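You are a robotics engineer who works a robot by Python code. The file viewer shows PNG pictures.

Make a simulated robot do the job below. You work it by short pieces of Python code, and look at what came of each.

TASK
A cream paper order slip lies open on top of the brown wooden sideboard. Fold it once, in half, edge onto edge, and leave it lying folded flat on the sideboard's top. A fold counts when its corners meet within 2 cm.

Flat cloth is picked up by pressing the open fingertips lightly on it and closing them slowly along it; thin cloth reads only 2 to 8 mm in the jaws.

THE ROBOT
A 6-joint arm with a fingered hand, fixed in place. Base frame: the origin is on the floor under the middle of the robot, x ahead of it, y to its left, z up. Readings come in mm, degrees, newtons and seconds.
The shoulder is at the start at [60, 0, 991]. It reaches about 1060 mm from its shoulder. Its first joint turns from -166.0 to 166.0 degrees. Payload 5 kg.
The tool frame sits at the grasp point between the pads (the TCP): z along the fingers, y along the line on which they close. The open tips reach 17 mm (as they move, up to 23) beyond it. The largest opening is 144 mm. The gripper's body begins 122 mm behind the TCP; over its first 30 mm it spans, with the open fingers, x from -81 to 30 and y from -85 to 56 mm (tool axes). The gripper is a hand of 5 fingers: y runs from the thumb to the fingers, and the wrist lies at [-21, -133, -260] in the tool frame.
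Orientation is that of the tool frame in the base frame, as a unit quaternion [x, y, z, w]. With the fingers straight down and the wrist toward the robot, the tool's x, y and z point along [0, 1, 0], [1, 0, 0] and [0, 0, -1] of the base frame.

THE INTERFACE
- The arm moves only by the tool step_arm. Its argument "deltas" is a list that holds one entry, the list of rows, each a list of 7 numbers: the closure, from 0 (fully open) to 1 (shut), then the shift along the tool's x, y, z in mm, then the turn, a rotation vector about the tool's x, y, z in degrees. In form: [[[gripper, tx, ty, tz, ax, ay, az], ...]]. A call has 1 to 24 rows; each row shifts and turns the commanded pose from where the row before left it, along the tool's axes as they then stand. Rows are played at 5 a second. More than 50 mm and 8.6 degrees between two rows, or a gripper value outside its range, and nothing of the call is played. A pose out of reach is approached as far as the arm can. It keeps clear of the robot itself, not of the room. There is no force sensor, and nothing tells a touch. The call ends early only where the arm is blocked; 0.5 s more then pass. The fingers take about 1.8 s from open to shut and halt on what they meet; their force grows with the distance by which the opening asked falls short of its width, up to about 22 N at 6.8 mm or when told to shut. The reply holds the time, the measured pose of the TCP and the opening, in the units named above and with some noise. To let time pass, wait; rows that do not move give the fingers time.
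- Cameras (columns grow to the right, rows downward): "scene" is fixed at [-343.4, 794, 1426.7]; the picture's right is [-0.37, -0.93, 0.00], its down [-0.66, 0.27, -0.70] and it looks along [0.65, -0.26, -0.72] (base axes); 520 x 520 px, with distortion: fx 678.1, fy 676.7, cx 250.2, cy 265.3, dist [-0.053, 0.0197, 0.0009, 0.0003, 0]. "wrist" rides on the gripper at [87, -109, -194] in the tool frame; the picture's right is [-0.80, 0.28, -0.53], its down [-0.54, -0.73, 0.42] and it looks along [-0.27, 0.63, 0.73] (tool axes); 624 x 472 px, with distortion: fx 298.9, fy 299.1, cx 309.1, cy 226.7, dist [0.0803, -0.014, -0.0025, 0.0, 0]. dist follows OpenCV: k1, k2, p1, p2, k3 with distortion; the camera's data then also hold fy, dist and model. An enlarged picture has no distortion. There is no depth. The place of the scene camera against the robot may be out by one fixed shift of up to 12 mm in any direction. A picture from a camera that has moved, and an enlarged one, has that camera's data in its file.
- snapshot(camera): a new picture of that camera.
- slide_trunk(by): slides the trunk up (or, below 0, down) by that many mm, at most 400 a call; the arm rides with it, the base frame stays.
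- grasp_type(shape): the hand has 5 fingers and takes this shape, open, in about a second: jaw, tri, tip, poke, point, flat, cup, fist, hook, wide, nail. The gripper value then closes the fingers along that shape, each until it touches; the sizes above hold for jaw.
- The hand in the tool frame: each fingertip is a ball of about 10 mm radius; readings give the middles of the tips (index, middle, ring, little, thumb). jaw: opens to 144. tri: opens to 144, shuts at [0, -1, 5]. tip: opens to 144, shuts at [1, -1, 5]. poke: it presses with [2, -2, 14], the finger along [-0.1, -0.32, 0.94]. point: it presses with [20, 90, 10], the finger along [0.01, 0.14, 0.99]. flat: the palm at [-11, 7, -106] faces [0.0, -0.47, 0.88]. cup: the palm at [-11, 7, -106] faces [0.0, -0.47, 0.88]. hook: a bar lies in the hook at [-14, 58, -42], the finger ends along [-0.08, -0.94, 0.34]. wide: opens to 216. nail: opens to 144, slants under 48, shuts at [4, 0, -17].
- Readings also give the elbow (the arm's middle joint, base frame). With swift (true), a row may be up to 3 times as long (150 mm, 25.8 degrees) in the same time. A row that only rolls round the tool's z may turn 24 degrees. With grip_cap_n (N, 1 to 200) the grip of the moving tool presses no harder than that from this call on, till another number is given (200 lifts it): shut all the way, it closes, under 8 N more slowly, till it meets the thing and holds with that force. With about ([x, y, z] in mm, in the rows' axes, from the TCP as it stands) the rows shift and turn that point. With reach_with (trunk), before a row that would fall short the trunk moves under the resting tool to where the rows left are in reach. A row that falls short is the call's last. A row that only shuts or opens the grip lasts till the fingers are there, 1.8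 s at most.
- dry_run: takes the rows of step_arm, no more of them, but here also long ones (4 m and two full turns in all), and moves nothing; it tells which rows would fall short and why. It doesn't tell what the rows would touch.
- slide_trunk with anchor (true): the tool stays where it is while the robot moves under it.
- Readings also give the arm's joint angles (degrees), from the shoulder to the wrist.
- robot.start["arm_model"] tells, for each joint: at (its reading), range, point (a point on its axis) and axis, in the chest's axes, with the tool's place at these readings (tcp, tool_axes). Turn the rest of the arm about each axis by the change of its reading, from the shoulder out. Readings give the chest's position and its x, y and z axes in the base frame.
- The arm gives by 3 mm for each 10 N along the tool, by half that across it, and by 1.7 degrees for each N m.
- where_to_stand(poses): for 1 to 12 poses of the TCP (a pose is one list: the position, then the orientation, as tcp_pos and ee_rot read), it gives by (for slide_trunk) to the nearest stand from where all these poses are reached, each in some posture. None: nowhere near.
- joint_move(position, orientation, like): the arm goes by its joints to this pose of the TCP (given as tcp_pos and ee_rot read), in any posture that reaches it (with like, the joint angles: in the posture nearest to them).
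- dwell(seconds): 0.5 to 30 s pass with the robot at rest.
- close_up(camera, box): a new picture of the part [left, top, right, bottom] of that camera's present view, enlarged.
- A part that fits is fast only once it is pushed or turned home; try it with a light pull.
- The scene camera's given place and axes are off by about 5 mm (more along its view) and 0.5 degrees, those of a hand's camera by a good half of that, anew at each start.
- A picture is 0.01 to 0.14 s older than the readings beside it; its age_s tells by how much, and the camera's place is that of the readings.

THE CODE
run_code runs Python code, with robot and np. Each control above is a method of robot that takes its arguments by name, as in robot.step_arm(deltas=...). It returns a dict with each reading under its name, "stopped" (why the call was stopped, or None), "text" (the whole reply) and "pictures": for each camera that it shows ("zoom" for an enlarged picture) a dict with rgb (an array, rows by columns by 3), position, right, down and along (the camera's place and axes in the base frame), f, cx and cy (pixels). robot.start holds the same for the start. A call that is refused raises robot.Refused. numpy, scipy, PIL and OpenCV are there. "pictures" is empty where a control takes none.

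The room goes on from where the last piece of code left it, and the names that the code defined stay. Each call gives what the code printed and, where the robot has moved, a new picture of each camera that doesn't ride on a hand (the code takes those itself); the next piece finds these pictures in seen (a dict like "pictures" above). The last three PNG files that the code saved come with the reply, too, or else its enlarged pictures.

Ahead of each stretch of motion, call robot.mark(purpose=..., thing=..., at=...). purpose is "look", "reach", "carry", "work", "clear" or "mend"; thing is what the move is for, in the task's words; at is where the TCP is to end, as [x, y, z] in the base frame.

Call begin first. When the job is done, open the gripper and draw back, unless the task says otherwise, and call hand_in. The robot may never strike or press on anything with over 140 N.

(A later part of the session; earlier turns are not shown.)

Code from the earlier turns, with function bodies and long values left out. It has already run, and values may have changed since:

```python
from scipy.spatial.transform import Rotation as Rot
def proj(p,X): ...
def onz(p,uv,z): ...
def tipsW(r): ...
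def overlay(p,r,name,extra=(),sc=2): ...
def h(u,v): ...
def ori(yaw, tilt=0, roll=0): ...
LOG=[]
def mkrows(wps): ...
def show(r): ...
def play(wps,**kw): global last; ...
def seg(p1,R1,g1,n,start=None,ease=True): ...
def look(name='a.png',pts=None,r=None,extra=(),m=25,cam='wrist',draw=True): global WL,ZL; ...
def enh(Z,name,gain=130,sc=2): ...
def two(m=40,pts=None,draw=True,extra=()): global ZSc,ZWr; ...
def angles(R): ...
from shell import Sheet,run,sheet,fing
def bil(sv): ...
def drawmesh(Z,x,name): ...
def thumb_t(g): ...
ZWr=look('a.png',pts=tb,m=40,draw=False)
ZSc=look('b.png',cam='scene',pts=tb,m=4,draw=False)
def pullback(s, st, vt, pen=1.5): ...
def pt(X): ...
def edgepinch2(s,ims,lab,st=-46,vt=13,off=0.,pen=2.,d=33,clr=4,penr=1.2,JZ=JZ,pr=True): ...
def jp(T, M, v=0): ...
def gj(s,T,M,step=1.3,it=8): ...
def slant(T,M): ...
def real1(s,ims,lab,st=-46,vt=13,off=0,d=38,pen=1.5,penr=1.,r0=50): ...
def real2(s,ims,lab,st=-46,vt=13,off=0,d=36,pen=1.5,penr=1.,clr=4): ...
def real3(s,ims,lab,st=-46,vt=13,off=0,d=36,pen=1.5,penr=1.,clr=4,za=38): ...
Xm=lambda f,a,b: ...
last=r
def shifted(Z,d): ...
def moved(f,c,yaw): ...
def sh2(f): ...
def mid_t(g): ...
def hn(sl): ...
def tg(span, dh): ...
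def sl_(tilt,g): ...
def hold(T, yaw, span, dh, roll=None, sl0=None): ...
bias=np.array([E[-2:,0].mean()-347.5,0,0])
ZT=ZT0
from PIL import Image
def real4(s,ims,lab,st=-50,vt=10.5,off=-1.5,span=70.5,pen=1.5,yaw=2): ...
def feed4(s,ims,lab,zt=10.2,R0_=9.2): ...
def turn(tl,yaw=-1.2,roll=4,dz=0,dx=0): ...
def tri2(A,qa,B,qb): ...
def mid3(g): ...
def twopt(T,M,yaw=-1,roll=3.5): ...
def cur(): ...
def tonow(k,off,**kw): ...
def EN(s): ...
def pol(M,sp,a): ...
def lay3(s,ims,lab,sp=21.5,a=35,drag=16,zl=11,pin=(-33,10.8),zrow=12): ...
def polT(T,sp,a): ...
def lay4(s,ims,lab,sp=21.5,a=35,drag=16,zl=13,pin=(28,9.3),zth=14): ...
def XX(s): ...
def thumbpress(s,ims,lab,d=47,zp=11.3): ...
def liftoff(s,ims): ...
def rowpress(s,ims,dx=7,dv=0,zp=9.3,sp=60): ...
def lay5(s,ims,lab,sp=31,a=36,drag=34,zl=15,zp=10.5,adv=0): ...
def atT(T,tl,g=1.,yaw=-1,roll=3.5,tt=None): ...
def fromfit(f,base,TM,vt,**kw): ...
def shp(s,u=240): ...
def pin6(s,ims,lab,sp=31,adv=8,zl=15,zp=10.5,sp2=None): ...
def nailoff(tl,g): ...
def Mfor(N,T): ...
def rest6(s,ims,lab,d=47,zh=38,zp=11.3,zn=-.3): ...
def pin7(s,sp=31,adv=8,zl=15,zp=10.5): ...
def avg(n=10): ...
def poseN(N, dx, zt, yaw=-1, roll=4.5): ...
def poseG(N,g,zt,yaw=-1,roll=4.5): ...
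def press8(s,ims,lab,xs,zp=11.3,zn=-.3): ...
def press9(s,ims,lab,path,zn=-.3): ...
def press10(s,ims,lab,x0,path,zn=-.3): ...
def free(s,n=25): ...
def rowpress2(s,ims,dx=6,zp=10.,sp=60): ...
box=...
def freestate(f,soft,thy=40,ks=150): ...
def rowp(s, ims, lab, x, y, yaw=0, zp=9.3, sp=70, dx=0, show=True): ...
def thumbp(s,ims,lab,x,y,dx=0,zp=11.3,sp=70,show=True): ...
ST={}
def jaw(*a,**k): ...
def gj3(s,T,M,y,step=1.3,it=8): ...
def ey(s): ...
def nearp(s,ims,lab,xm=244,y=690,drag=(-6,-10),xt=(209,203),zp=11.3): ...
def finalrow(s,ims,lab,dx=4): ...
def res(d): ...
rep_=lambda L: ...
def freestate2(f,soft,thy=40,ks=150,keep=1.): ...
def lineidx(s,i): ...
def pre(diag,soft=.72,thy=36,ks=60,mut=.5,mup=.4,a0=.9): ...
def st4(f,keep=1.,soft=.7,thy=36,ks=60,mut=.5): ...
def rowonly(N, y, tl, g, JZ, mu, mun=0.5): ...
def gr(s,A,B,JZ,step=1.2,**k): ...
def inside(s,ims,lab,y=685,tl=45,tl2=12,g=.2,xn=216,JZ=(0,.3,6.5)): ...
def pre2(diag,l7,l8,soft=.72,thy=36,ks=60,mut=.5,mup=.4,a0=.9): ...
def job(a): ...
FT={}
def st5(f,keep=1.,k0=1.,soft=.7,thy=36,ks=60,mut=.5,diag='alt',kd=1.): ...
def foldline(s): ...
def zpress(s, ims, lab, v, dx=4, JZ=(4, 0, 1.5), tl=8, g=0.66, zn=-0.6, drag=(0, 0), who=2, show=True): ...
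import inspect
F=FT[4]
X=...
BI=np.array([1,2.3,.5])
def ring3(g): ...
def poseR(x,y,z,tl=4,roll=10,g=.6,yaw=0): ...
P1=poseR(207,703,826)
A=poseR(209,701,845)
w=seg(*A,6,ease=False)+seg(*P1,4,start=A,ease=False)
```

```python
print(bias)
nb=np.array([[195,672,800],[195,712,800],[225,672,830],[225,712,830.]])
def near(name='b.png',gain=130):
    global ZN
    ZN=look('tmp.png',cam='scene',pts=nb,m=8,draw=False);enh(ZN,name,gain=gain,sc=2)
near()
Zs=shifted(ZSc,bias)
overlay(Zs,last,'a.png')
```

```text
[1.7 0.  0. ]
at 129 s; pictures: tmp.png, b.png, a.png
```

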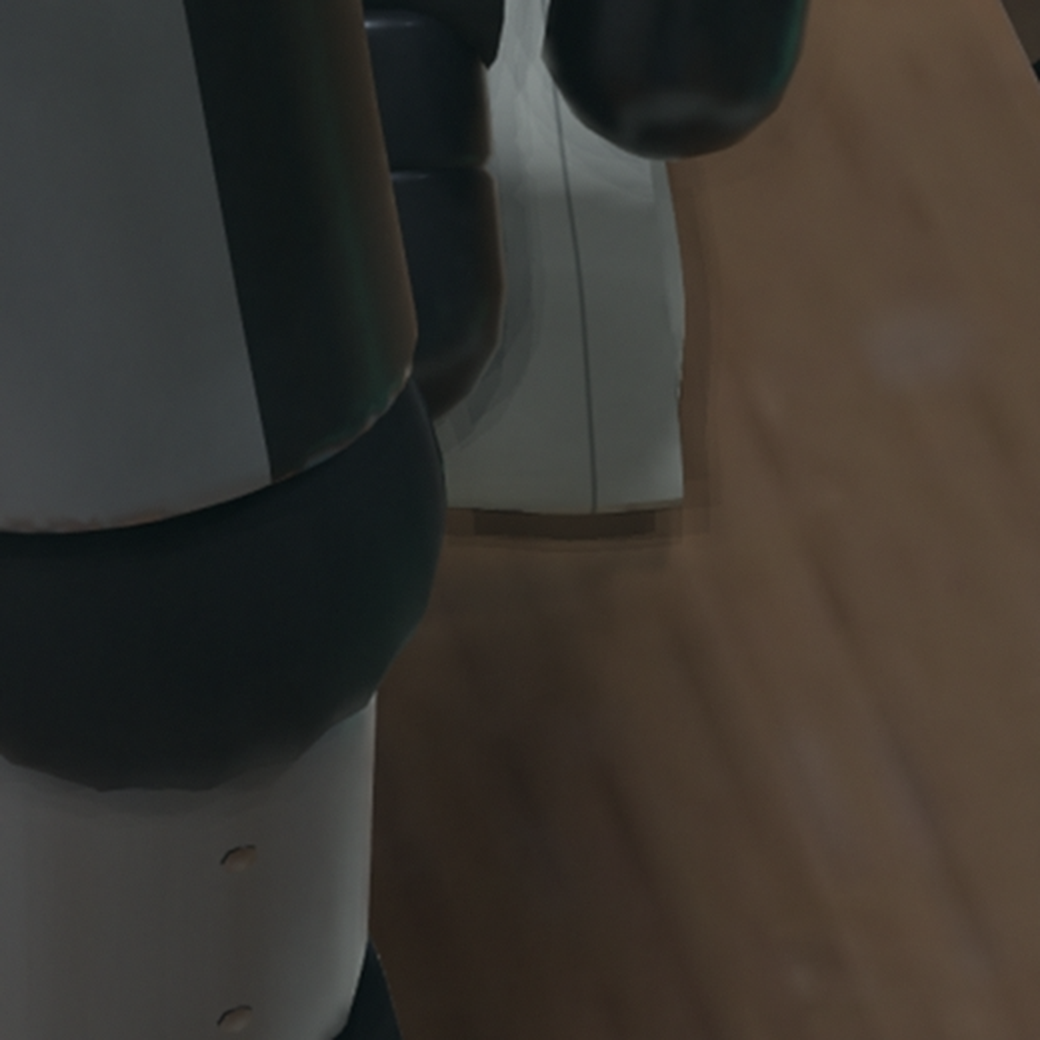

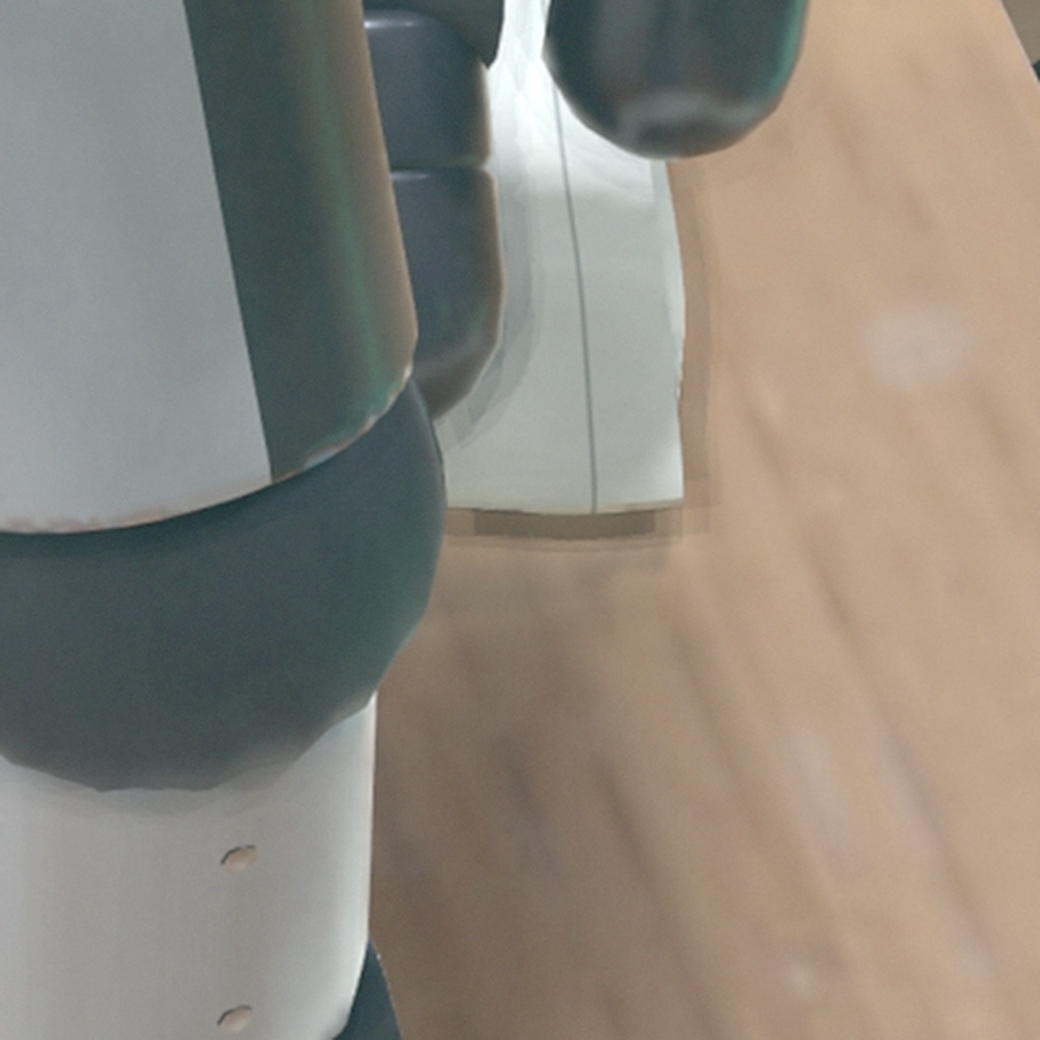

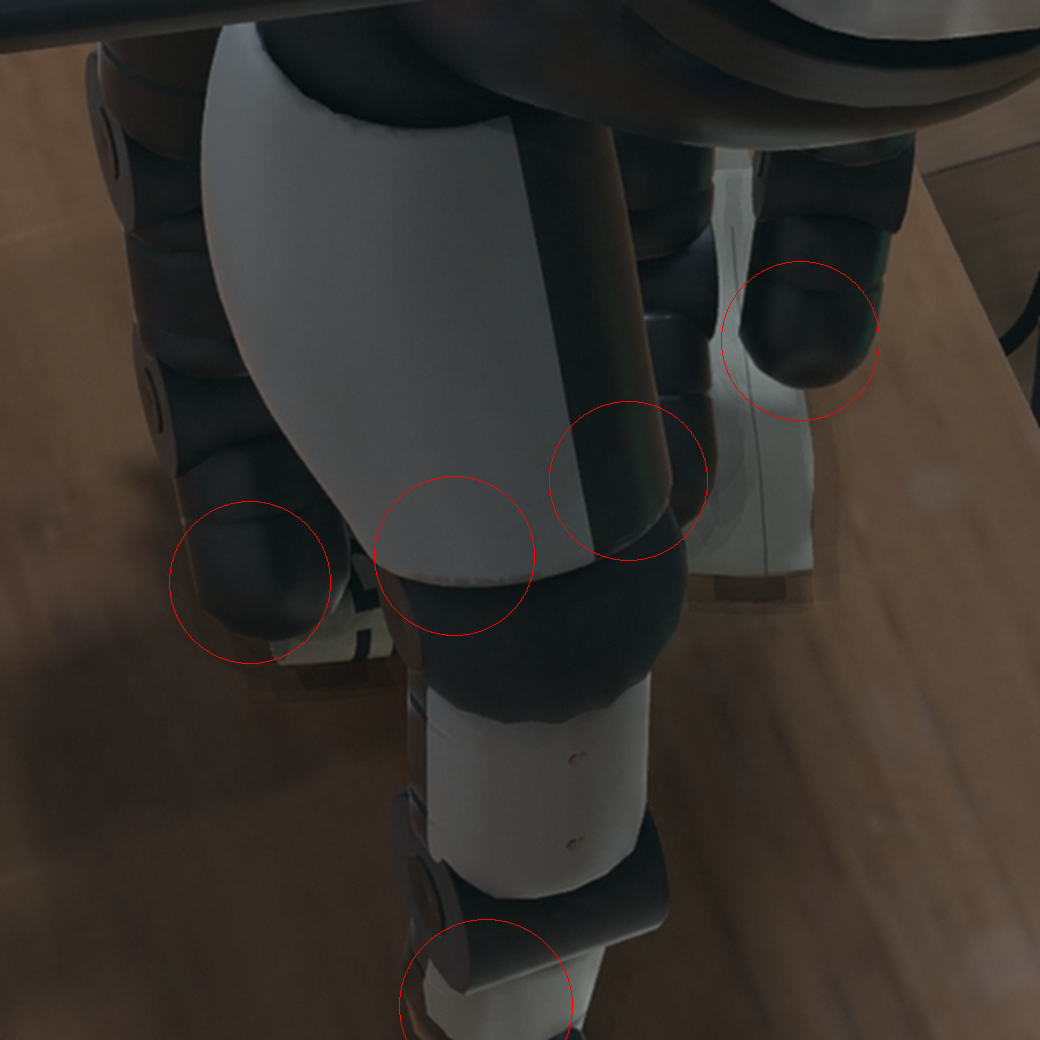

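```python
drawmesh(Zs,FT[4].x,'b.png');drawmesh(ZWr,FT[4].x,'a.png')
```

```text
at 129 s; pictures: b.png, a.png
```

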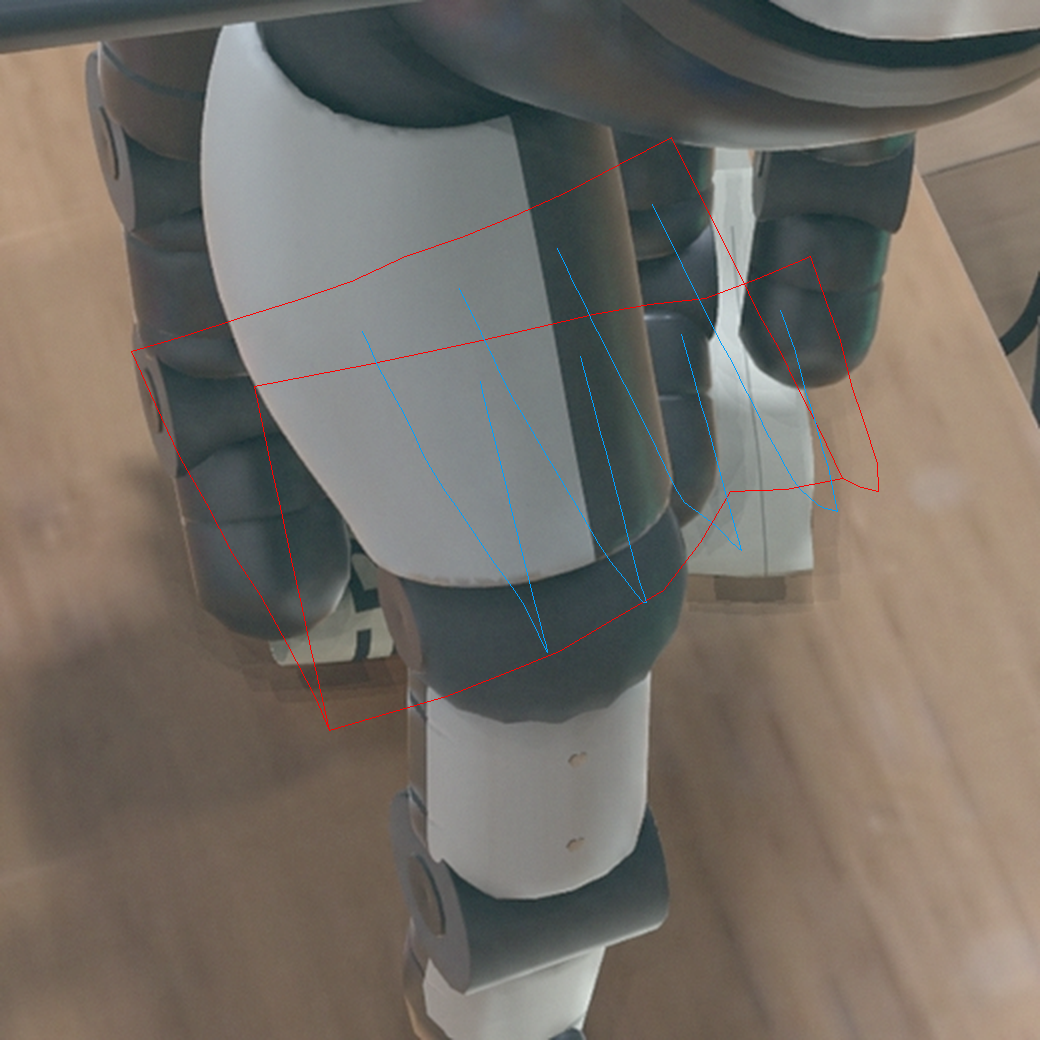

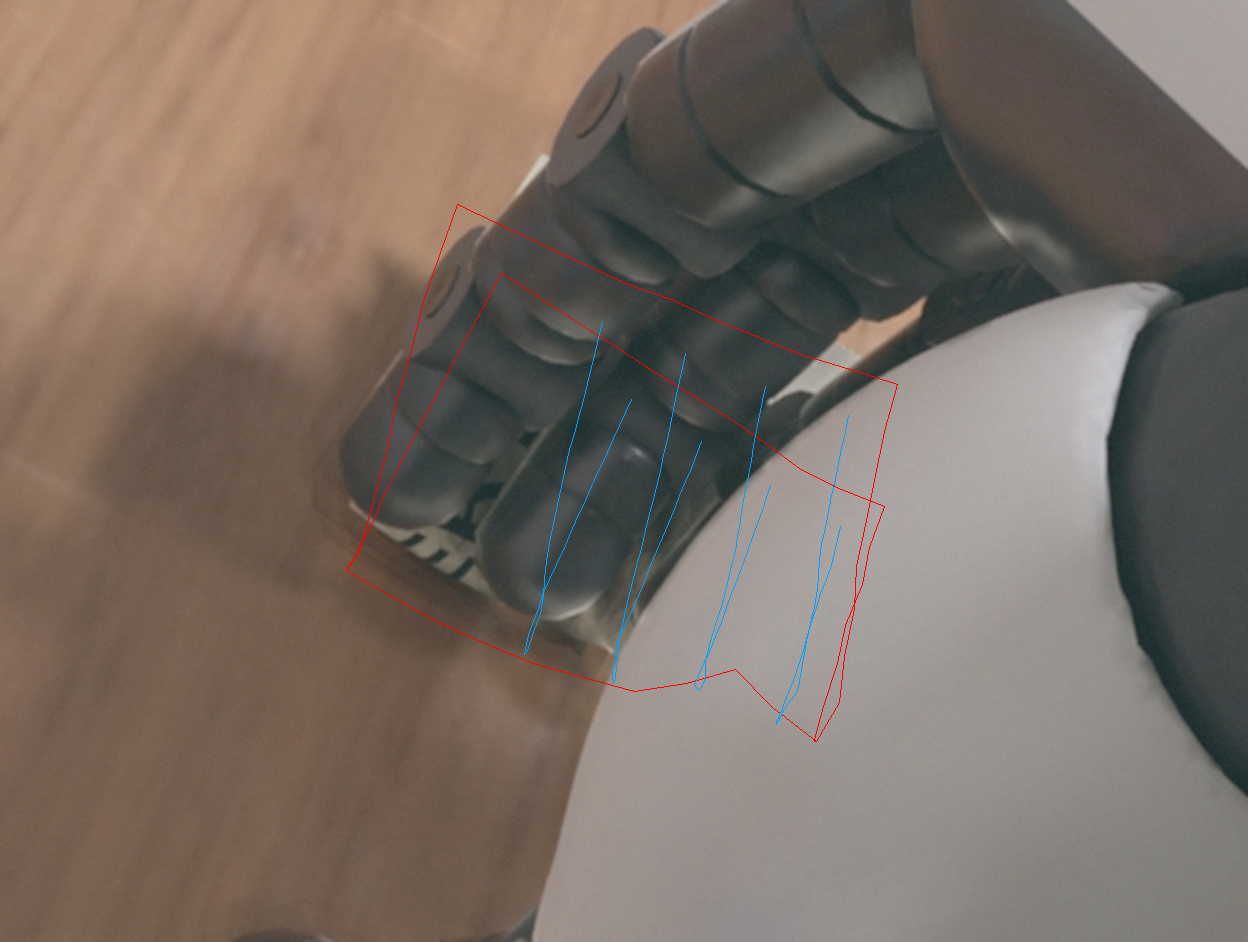

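```python
print('far fold corner',tri2(ZWr,(352,503),Zs,(278,662)))
for z in (802,810,818,826):
    print(z,'far fold',onz(Zs,h(278,662),z),onz(ZWr,h(352,503),z),'near fold',onz(Zs,h(812,570),z),'line-32 fold',onz(Zs,h(766,576),z),'line end',onz(Zs,h(732,226),z),'top end',onz(Zs,h(730,169),z),'top far corner',onz(ZWr,h(545,155),z), 'end edge',onz(ZWr,h(845,348),z))
e1=np.array([[250,665,800],[250,700,800],[270,665,830],[270,700,830.],[235,665,800]])
ZE=look('tmp.png',cam='scene',pts=np.array([[235,665,805],[275,690,805],[235,690,820],[275,665,820.]]),m=5,draw=False);enh(ZE,'b.png',gain=170,sc=2)
ZF=look('tmp.png',cam='wrist',pts=np.array([[195,700,805],[195,760,805],[225,700,815],[225,760,815.]]),m=5,draw=False);enh(ZF,'a.png',gain=110,sc=2)
```

```text
far fold corner (array([206.5, 751.7, 809.9]), np.float64(0.8))
802 far fold [213.9 750.9 802. ] [210.9 750.7 802. ] near fold [202.8 683.  802. ] line-32 fold [204.1 688.8 802. ] line end [267.  674.5 802. ] top end [277.7 671.6 802. ] top far corner [289.8 742.5 802. ] end edge [284.  679.8 802. ]
810 far fold [206.7 751.3 810. ] [206.3 752.1 810. ] near fold [195.7 684.3 810. ] line-32 fold [197.  690.1 810. ] line end [259.1 676.  810. ] top end [269.7 673.1 810. ] top far corner [282.7 744.1 810. ] end edge [277.1 683.5 810. ]
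818 far fold [199.5 751.8 818. ] [201.7 753.4 818. ] near fold [188.6 685.7 818. ] line-32 fold [189.9 691.4 818. ] line end [251.2 677.5 818. ] top end [261.6 674.6 818. ] top far corner [275.5 745.8 818. ] end edge [270.1 687.2 818. ]
826 far fold [192.3 752.3 826. ] [197.1 754.8 826. ] near fold [181.6 687.1 826. ] line-32 fold [182.8 692.6 826. ] line end [243.3 679.  826. ] top end [253.6 676.1 826. ] top far corner [268.3 747.4 826. ] end edge [263.1 690.9 826. ]
at 129 s; pictures: b.png, tmp.png, a.png
```

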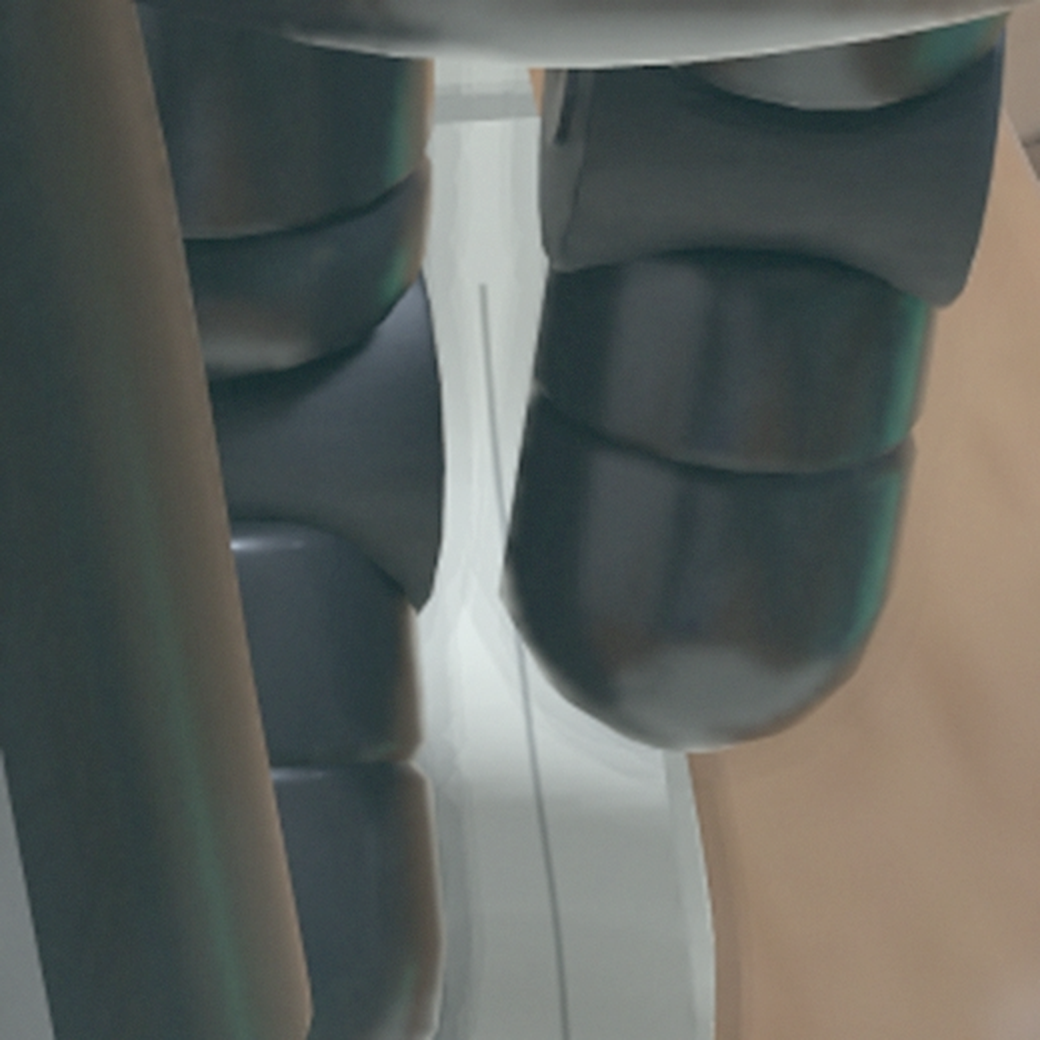

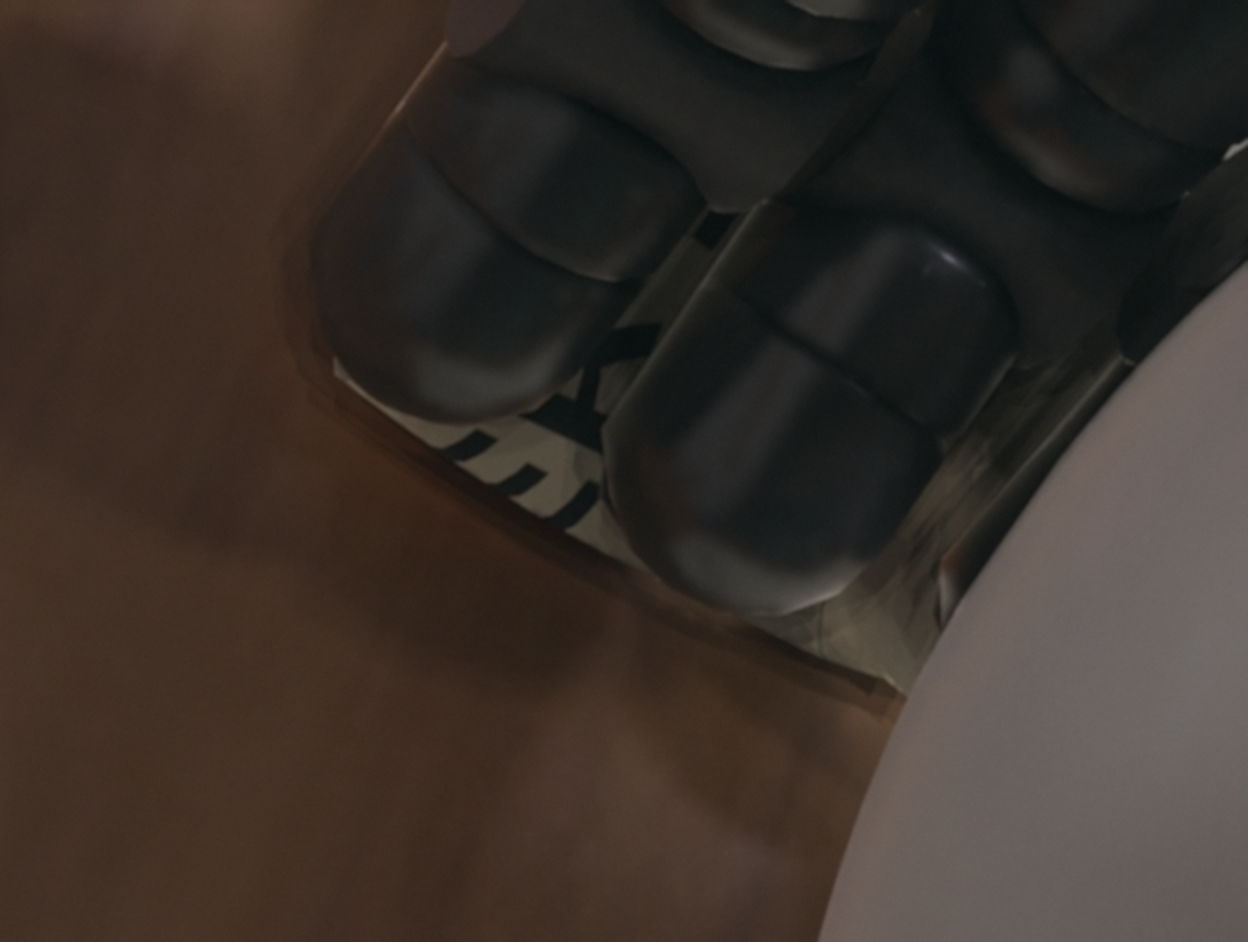

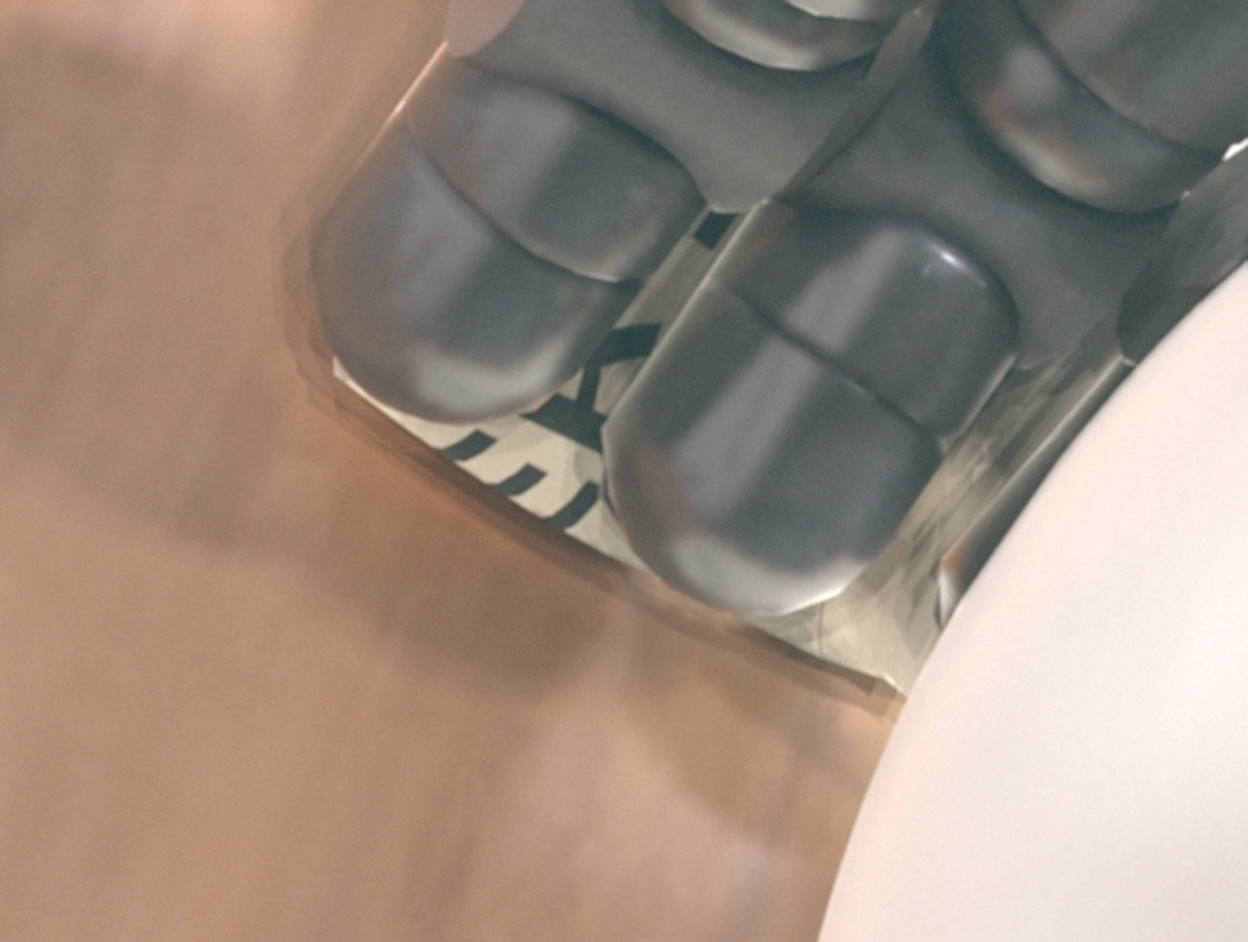

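```python
from scipy.optimize import least_squares
x0=FT[4].x.copy()
def pt(x,s,v): return (bil(np.array([[s,v]]))@x)[0]
def rig(q,x=x0):
    c=np.array([210,710,805.]);return Rot.from_rotvec(q[:3]).apply(x-c)+c+q[3:6]
def fr(q):
    x=rig(q);r=[]
    r+=list((proj(ZWr,pt(x,q[6],38.1))-h(352,503))/2)
    r+=list((proj(Zs,pt(x,q[6],38.1))-h(278,662))/2)
    r+=list((proj(Zs,pt(x,56,-32))-h(732,226))/2)
    r+=list((proj(Zs,pt(x,q[7],-38.1))-h(812,570))/2)
    r+=list((proj(Zs,pt(x,q[8],-32))-h(766,576))/2)
    r+=[(x[:,2].min()-800.5)*2]
    r+=list((q[6:9]-2)*.2)
    return r
o=least_squares(fr,np.r_[np.zeros(6),2,2,2],diff_step=1e-3,x_scale=[.01]*3+[1]*6)
print(np.degrees(o.x[:3]),o.x[3:],np.array(fr(o.x)))
xr=rig(o.x);X=xr.reshape(17,11,3)
print(X[0,0],X[0,-1],X[-1,0],X[-1,-1])
for i in range(5,12): print(i,'x',X[i,:,0].round(),'z',X[i,:,2].round())
drawmesh(Zs,xr,'b.png');drawmesh(ZWr,xr,'a.png')
```

```text
[ -7.3 -14.5 -18.6] [-8.6  2.1  4.4 11.7  4.2  4. ] [ 0.5  0.  -0.7  0.6  0.3 -0.3 -0.3  0.2  0.4 -0.3 -0.1  1.9  0.4  0.4]
[230.5 656.7 823.1] [261.7 725.6 817.2] [231.7 675.2 847.9] [250.8 747.  836. ]
5 x [194. 198. 201. 205. 208. 211. 214. 218. 221. 224. 227.] z [813. 813. 811. 810. 809. 808. 807. 806. 806. 806. 806.]
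6 x [187. 191. 195. 198. 201. 204. 207. 211. 214. 217. 220.] z [814. 811. 807. 806. 805. 805. 805. 804. 804. 804. 804.]
7 x [183. 187. 193. 192. 194. 197. 200. 203. 206. 209. 213.] z [818. 815. 814. 810. 807. 805. 804. 803. 804. 804. 804.]
8 x [179. 185. 191. 189. 189. 191. 193. 196. 199. 203. 206.] z [823. 821. 820. 816. 812. 809. 806. 804. 803. 802. 800.]
9 x [181. 184. 187. 190. 194. 198. 199. 200. 201. 202. 204.] z [831. 829. 826. 822. 817. 812. 812. 812. 810. 809. 808.]
10 x [189. 191. 193. 196. 200. 204. 207. 208. 209. 209. 210.] z [832. 831. 830. 827. 822. 817. 814. 813. 812. 812. 812.]
11 x [196. 198. 201. 203. 206. 210. 212. 215. 216. 217. 217.] z [834. 833. 832. 831. 827. 823. 819. 816. 814. 815. 816.]
at 129 s; pictures: b.png, a.png
```

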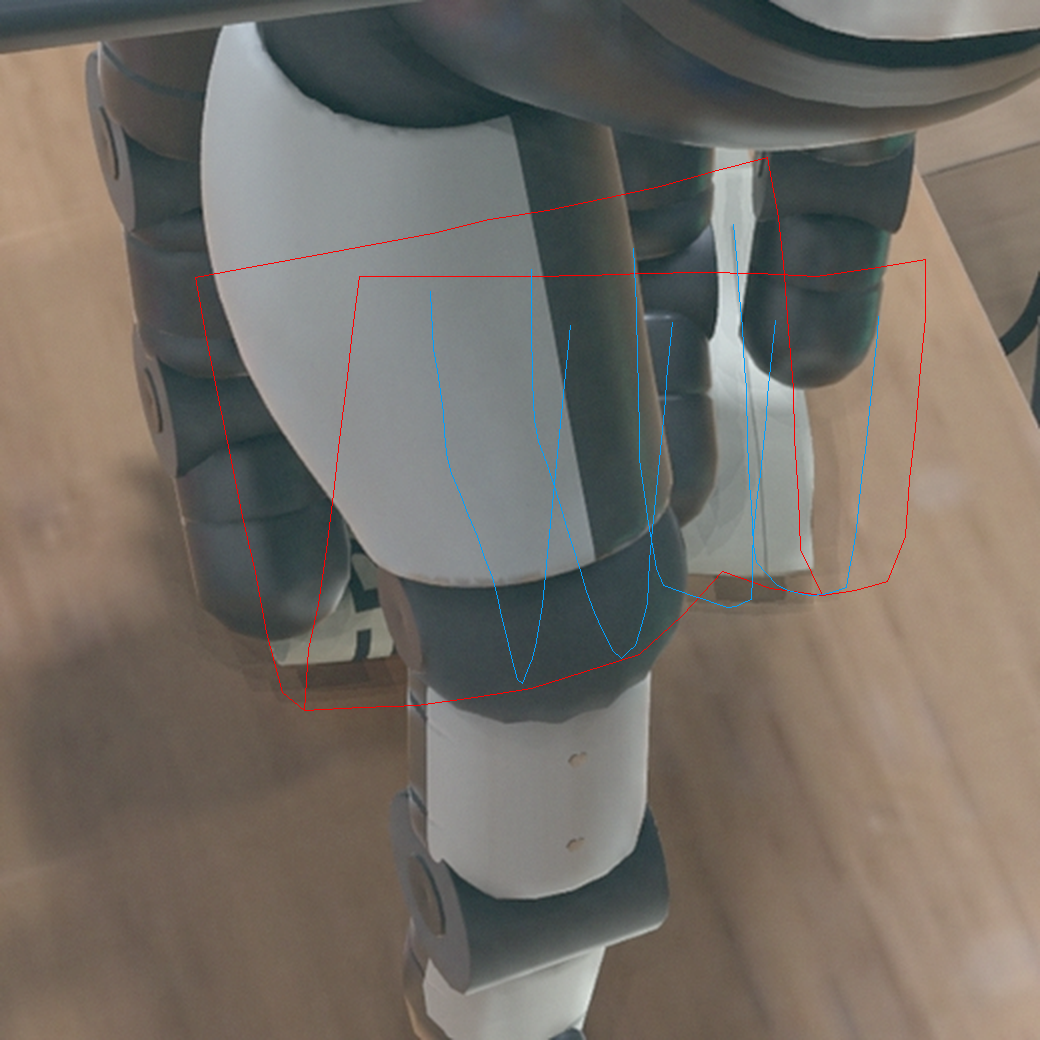

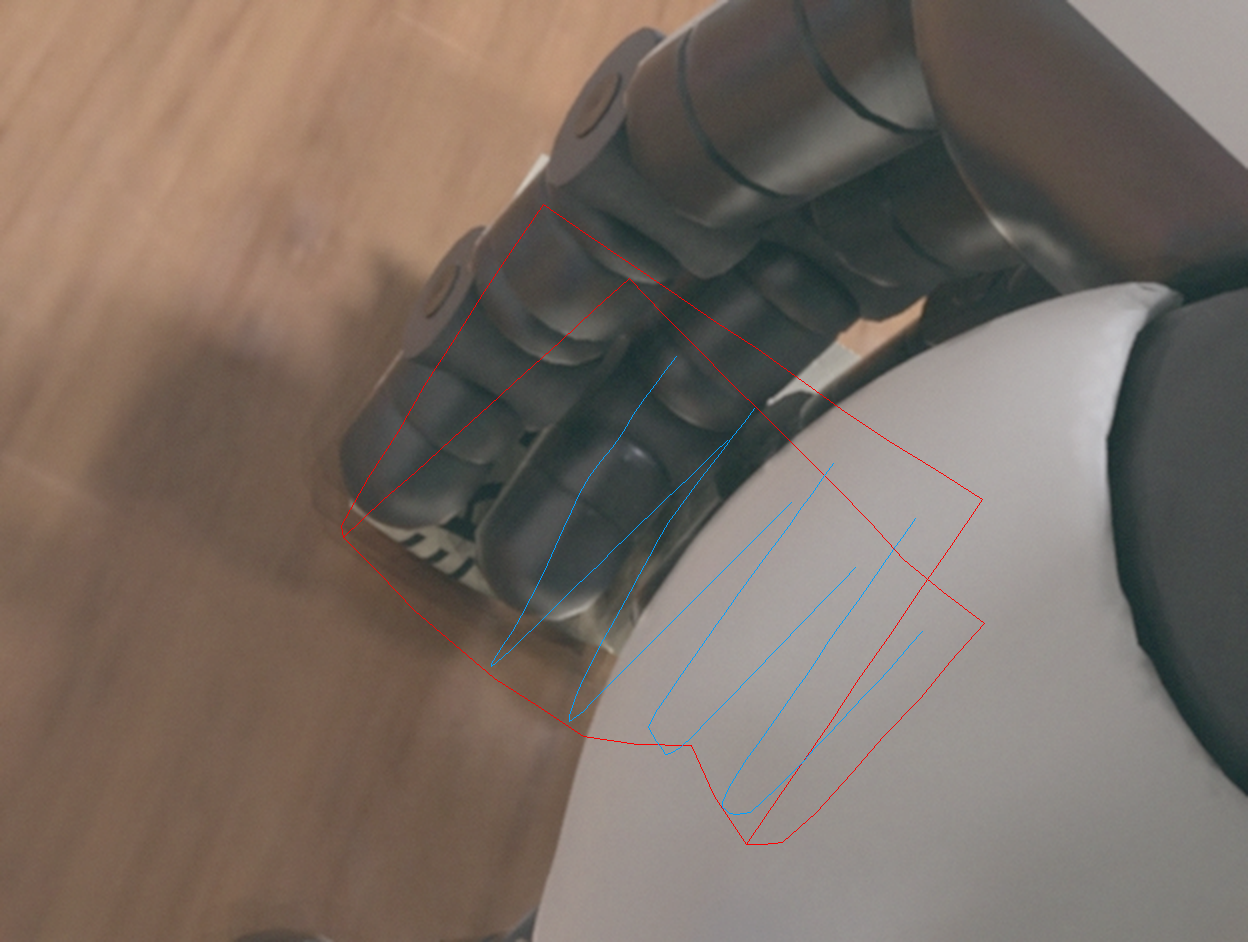

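```python
import shell4
import copy,time
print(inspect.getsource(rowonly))
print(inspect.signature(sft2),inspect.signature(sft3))
for k in 'ABC':
    s=ST[k];X=XX(s);print(k,s.ks,s.mut,s.muf,s.mup,s.soft,np.degrees(s.thy0.max()),s.t,s.g,X[8,5],X[0,0],X[-1,0])
def handF(p,R,g,muf=1.1,mun=.3,rad=9.):
    # real hand pose (reading coordinates) -> model bodies
    T=np.array([[9.2,82.6-72*g,6.3],[-16.2,81.3-72*g,6.2],[-38.9,83.2-72*g,0],[-61.1,81.5-66*g,-17.3]])
    F=[];a=np.radians(15+20*g);up=R.apply([0,np.sin(a),-np.cos(a)]);bk=R.apply([0,np.cos(a),np.sin(a)]);V=R.apply([1,0,0.])
    for k,t in enumerate(T):
        c=p+R.apply(t)-[0,0,ZT];F.append((c,up,rad-(k==3),muf,50))
        F.append((c+bk*8.5-up*6.8-V*5,V,1.2,mun,10))
    a=np.radians(5+25*g);up=R.apply([0,-np.sin(a),-np.cos(a)]);bk=R.apply([0,-np.cos(a),np.sin(a)]);c=p+R.apply(thumb_t(g))-[0,0,ZT]
    F.append((c,up,10.5,muf,50));F.append((c+bk*9.5-up*7.3-V*5,V,1.2,mun,10))
    return F
def runH(s,A,B,step=1.,**k):
    n=int(max(np.linalg.norm(a[0]-b[0]) for a,b in zip(handF(*A),handF(*B)))/step)+2
    for p,R,g in seg(*B,n,start=A,ease=False):s.step(handF(p,R,g,s.muf,**k),8)
def rd(P,off=(-.7,3.2,-.2)):return (P[0]+np.array(off),P[1],P[2])
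t=time.time();ims=[];S1={}
for k in 'ABC':
    s=copy.deepcopy(ST[k]);s.F=None;s.v=0*s.x
    runH(s,rd(poseR(208.4,701.6,839)),rd(P1));ims.append(s.draw(k));S1[k]=s
    X=XX(s);print(k,X[0,0],X[0,-1],X[-1,0],X[-1,-1],X[8:10,0],X[8:10,-1],time.time()-t)
sheet(ims,'a.png',3)
```

```text
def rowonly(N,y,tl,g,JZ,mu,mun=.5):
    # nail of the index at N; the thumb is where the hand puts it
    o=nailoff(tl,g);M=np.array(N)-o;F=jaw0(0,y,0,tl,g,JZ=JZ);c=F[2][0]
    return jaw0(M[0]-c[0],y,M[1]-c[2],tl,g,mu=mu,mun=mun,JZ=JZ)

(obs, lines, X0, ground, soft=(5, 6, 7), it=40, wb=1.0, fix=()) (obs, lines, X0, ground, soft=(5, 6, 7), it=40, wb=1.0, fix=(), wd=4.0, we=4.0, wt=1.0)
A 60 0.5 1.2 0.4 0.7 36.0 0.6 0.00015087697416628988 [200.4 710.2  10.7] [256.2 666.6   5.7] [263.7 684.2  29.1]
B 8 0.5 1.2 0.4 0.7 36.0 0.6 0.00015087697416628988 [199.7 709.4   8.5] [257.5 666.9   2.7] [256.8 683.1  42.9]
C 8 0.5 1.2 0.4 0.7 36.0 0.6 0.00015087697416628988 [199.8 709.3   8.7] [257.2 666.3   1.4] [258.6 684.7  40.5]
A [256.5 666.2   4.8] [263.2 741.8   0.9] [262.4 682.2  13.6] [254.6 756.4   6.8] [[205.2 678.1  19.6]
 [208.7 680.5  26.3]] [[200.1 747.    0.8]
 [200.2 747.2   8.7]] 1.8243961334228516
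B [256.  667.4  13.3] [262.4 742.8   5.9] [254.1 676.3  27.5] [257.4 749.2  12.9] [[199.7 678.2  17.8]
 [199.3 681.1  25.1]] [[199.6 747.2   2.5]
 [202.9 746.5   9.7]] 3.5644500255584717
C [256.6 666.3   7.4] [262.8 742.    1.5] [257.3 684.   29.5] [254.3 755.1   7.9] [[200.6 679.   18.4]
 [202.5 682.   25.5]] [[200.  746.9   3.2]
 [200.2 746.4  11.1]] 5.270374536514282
at 129 s; pictures: a.png
```

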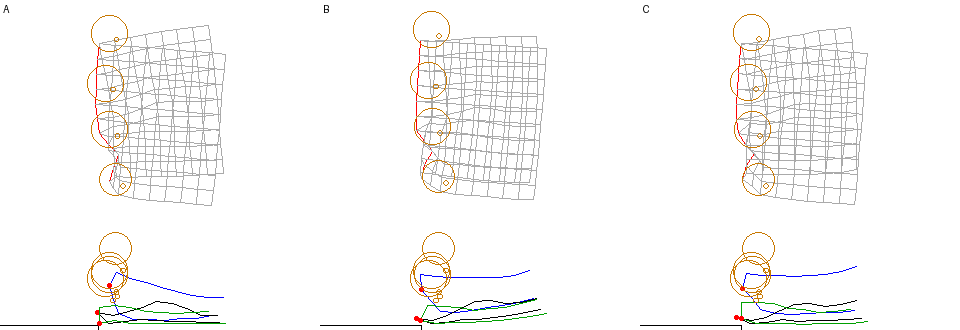

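```python
for nm,q in [('corner',(335,368)),('Etop',(445,457)),('Ebot',(560,530)),('v-4.6',(818,655)),('kink',(885,680)),('end',(905,695)),('Rstem',(565,430))]:
    print(nm,[onz(ZF,h(*q),z).round(1).tolist() for z in (803,808,813,818)])
print('E bar end',tri2(ZF,(487,440),Zs,(364,632)), 'R top serif',tri2(ZF,(527,413),Zs,(356,603)))
ZG=look('tmp.png',cam='wrist',pts=np.array([[192,700,805],[192,720,805],[212,700,815],[212,720,815.]]),m=3,draw=False);enh(ZG,'a.png',gain=80,sc=2)
ZH=look('tmp.png',cam='scene',pts=np.array([[188,680,805],[188,705,805],[222,680,815],[222,705,815.]]),m=2,draw=False)
im=ZH['rgb'].astype(float);im=np.clip((im-30)/75,0,1)*255;Image.fromarray(im.astype(np.uint8)).resize((1040,1040),Image.LANCZOS).save('b.png')
ZI=look('tmp.png',cam='wrist',pts=np.array([[250,680,825],[250,705,825],[280,680,815],[280,705,815.]]),m=3,draw=False);enh(ZI,'c.png',gain=150,sc=2)
import os;os.remove('tmp.png')
```

```text
corner [[210.1, 751.0, 803.0], [207.2, 751.8, 808.0], [204.4, 752.7, 813.0], [201.5, 753.6, 818.0]]
Etop [[207.8, 741.5, 803.0], [204.9, 742.5, 808.0], [202.1, 743.6, 813.0], [199.3, 744.6, 818.0]]
Ebot [[206.8, 732.0, 803.0], [204.0, 733.2, 808.0], [201.2, 734.5, 813.0], [198.4, 735.7, 818.0]]
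v-4.6 [[207.2, 711.4, 803.0], [204.4, 713.0, 808.0], [201.6, 714.7, 813.0], [198.8, 716.4, 818.0]]
kink [[207.9, 706.1, 803.0], [205.1, 707.9, 808.0], [202.3, 709.6, 813.0], [199.5, 711.4, 818.0]]
end [[207.6, 704.3, 803.0], [204.7, 706.2, 808.0], [201.9, 708.0, 813.0], [199.1, 709.8, 818.0]]
Rstem [[214.1, 734.1, 803.0], [211.2, 735.3, 808.0], [208.2, 736.5, 813.0], [205.3, 737.7, 818.0]]
E bar end (array([206.1, 740.5, 811.2]), np.float64(0.9)) R top serif (array([205. , 740.5, 818.2]), np.float64(0.2))
at 129 s; pictures: a.png, b.png, c.png
```

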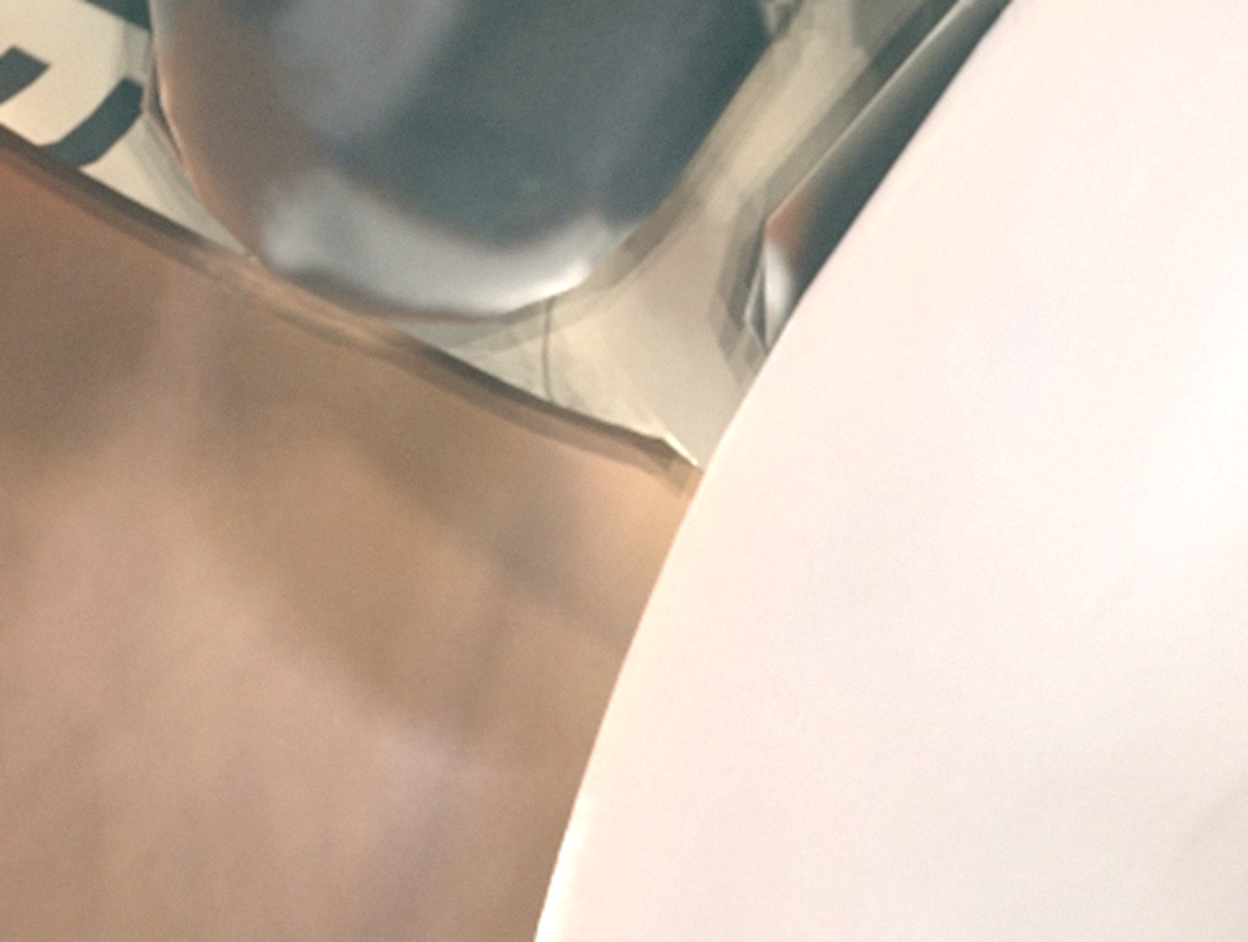

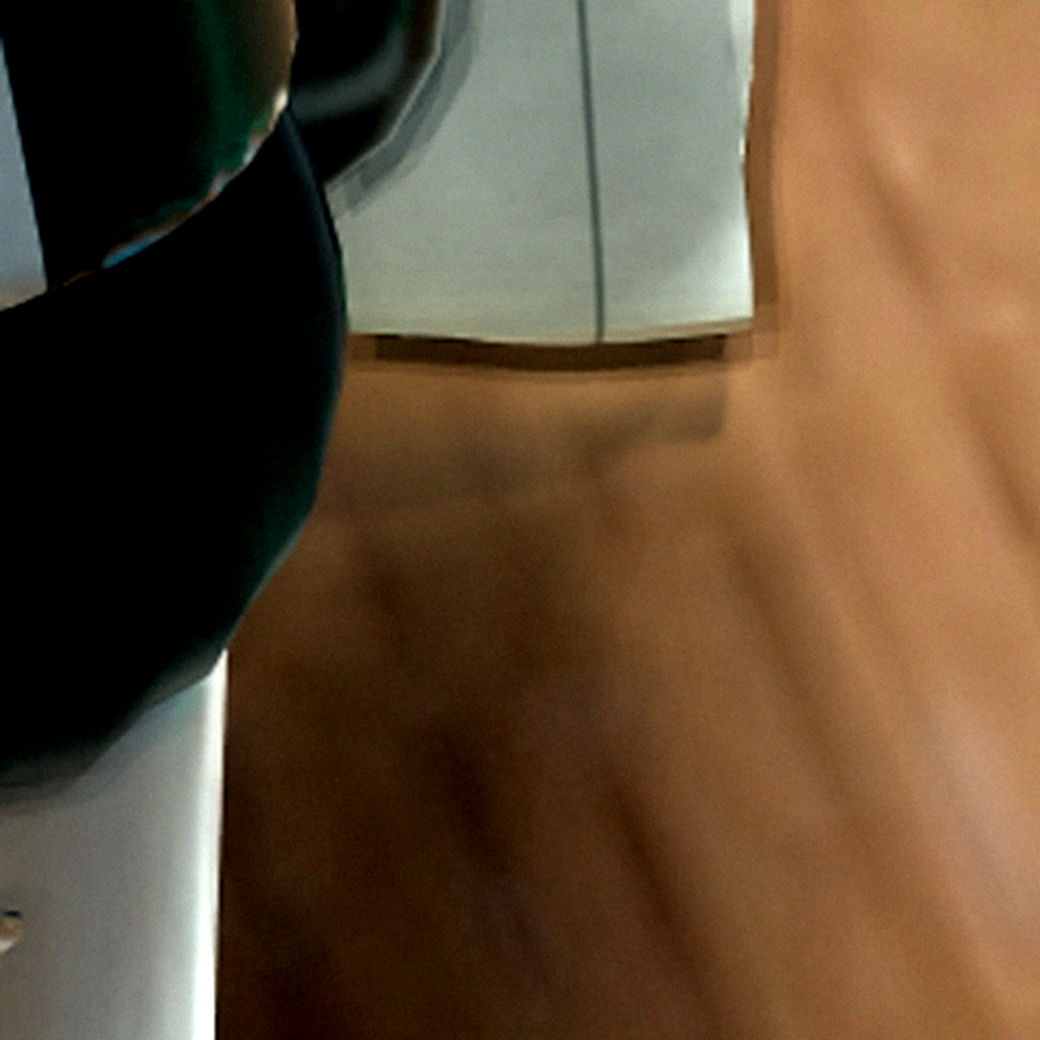

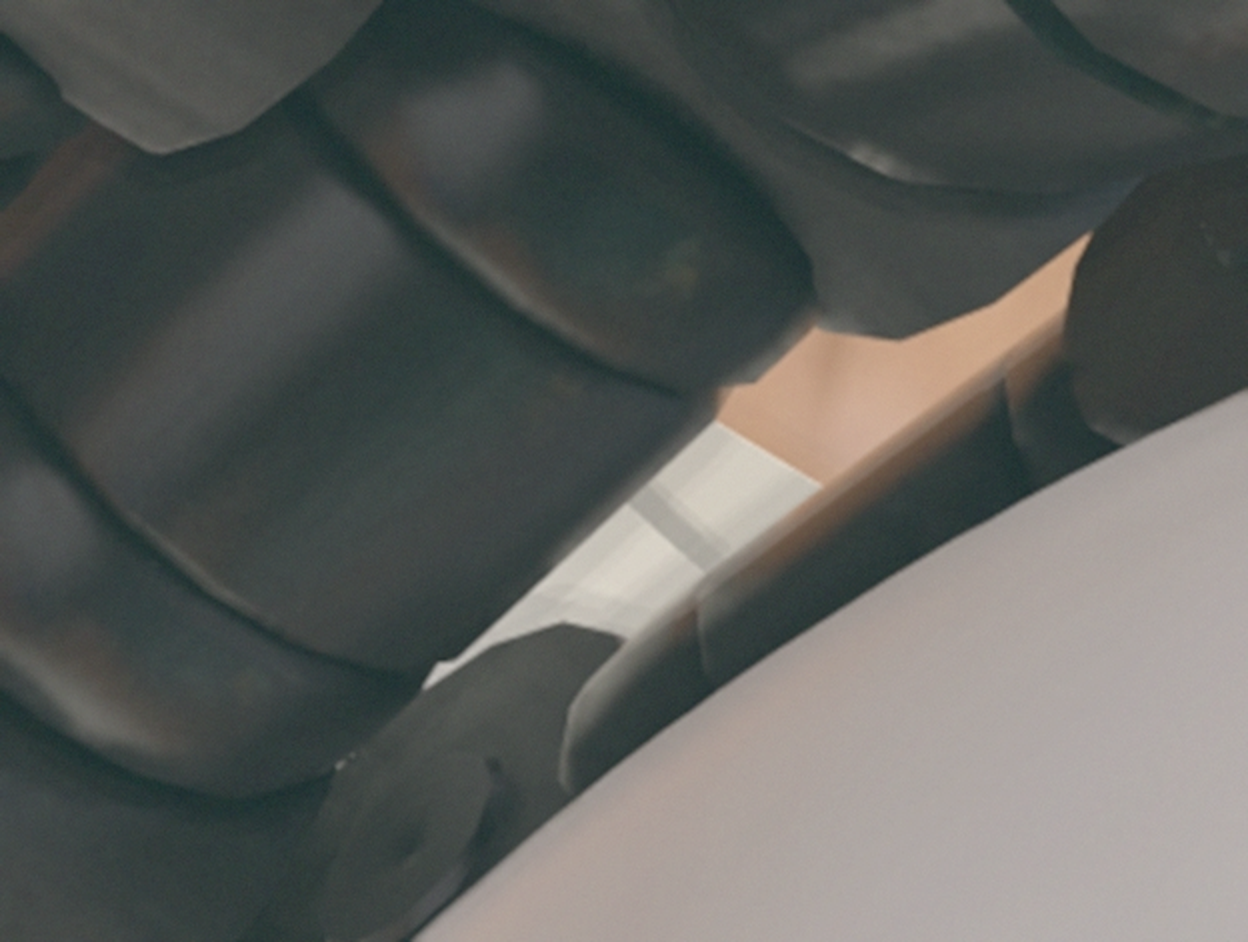

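```python
R=ori(0,4,1);g=.74
H=(np.array([232,692,872.]),R,g)
print(H[0]+R.apply(thumb_t(g)),H[0]+R.apply(mid3(g)))
robot.mark(purpose='mend',thing='cream paper order slip',at=list(map(float,H[0])))
A=poseR(206,703,840);B=(A[0]+[14,-8,16],ori(0,4,8),.63)
w=seg(*A,3,ease=False)+seg(*B,2,start=A,ease=False)+seg(*H,5,start=B,ease=False)
play(w)
box=np.array([[190,665,800],[190,765,800],[280,665,800],[280,765,800],[200,765,835],[200,665,835],[270,765,840],[270,665,840.]])
two(m=8,pts=box,draw=False)
enh(ZWr,'a.png',sc=2);enh(ZSc,'b.png',sc=2)
```

```text
[201.8 692.1 869.8] [260.2 676.6 864.1]
t 131.8 tcp [232.1, 693.9, 873.2] err [0.1 1.9 1.2] [0.1 0.5 0. ] gap 40.1 g 0.74 stopped None
   index [9.4, 28.4, 5.4] thumb [0.5, -29.1, 4.0] | world [260.1 703.4 866. ] [202.8 694.5 871.3]
at 132 s; pictures: scene, a.png, b.png
```

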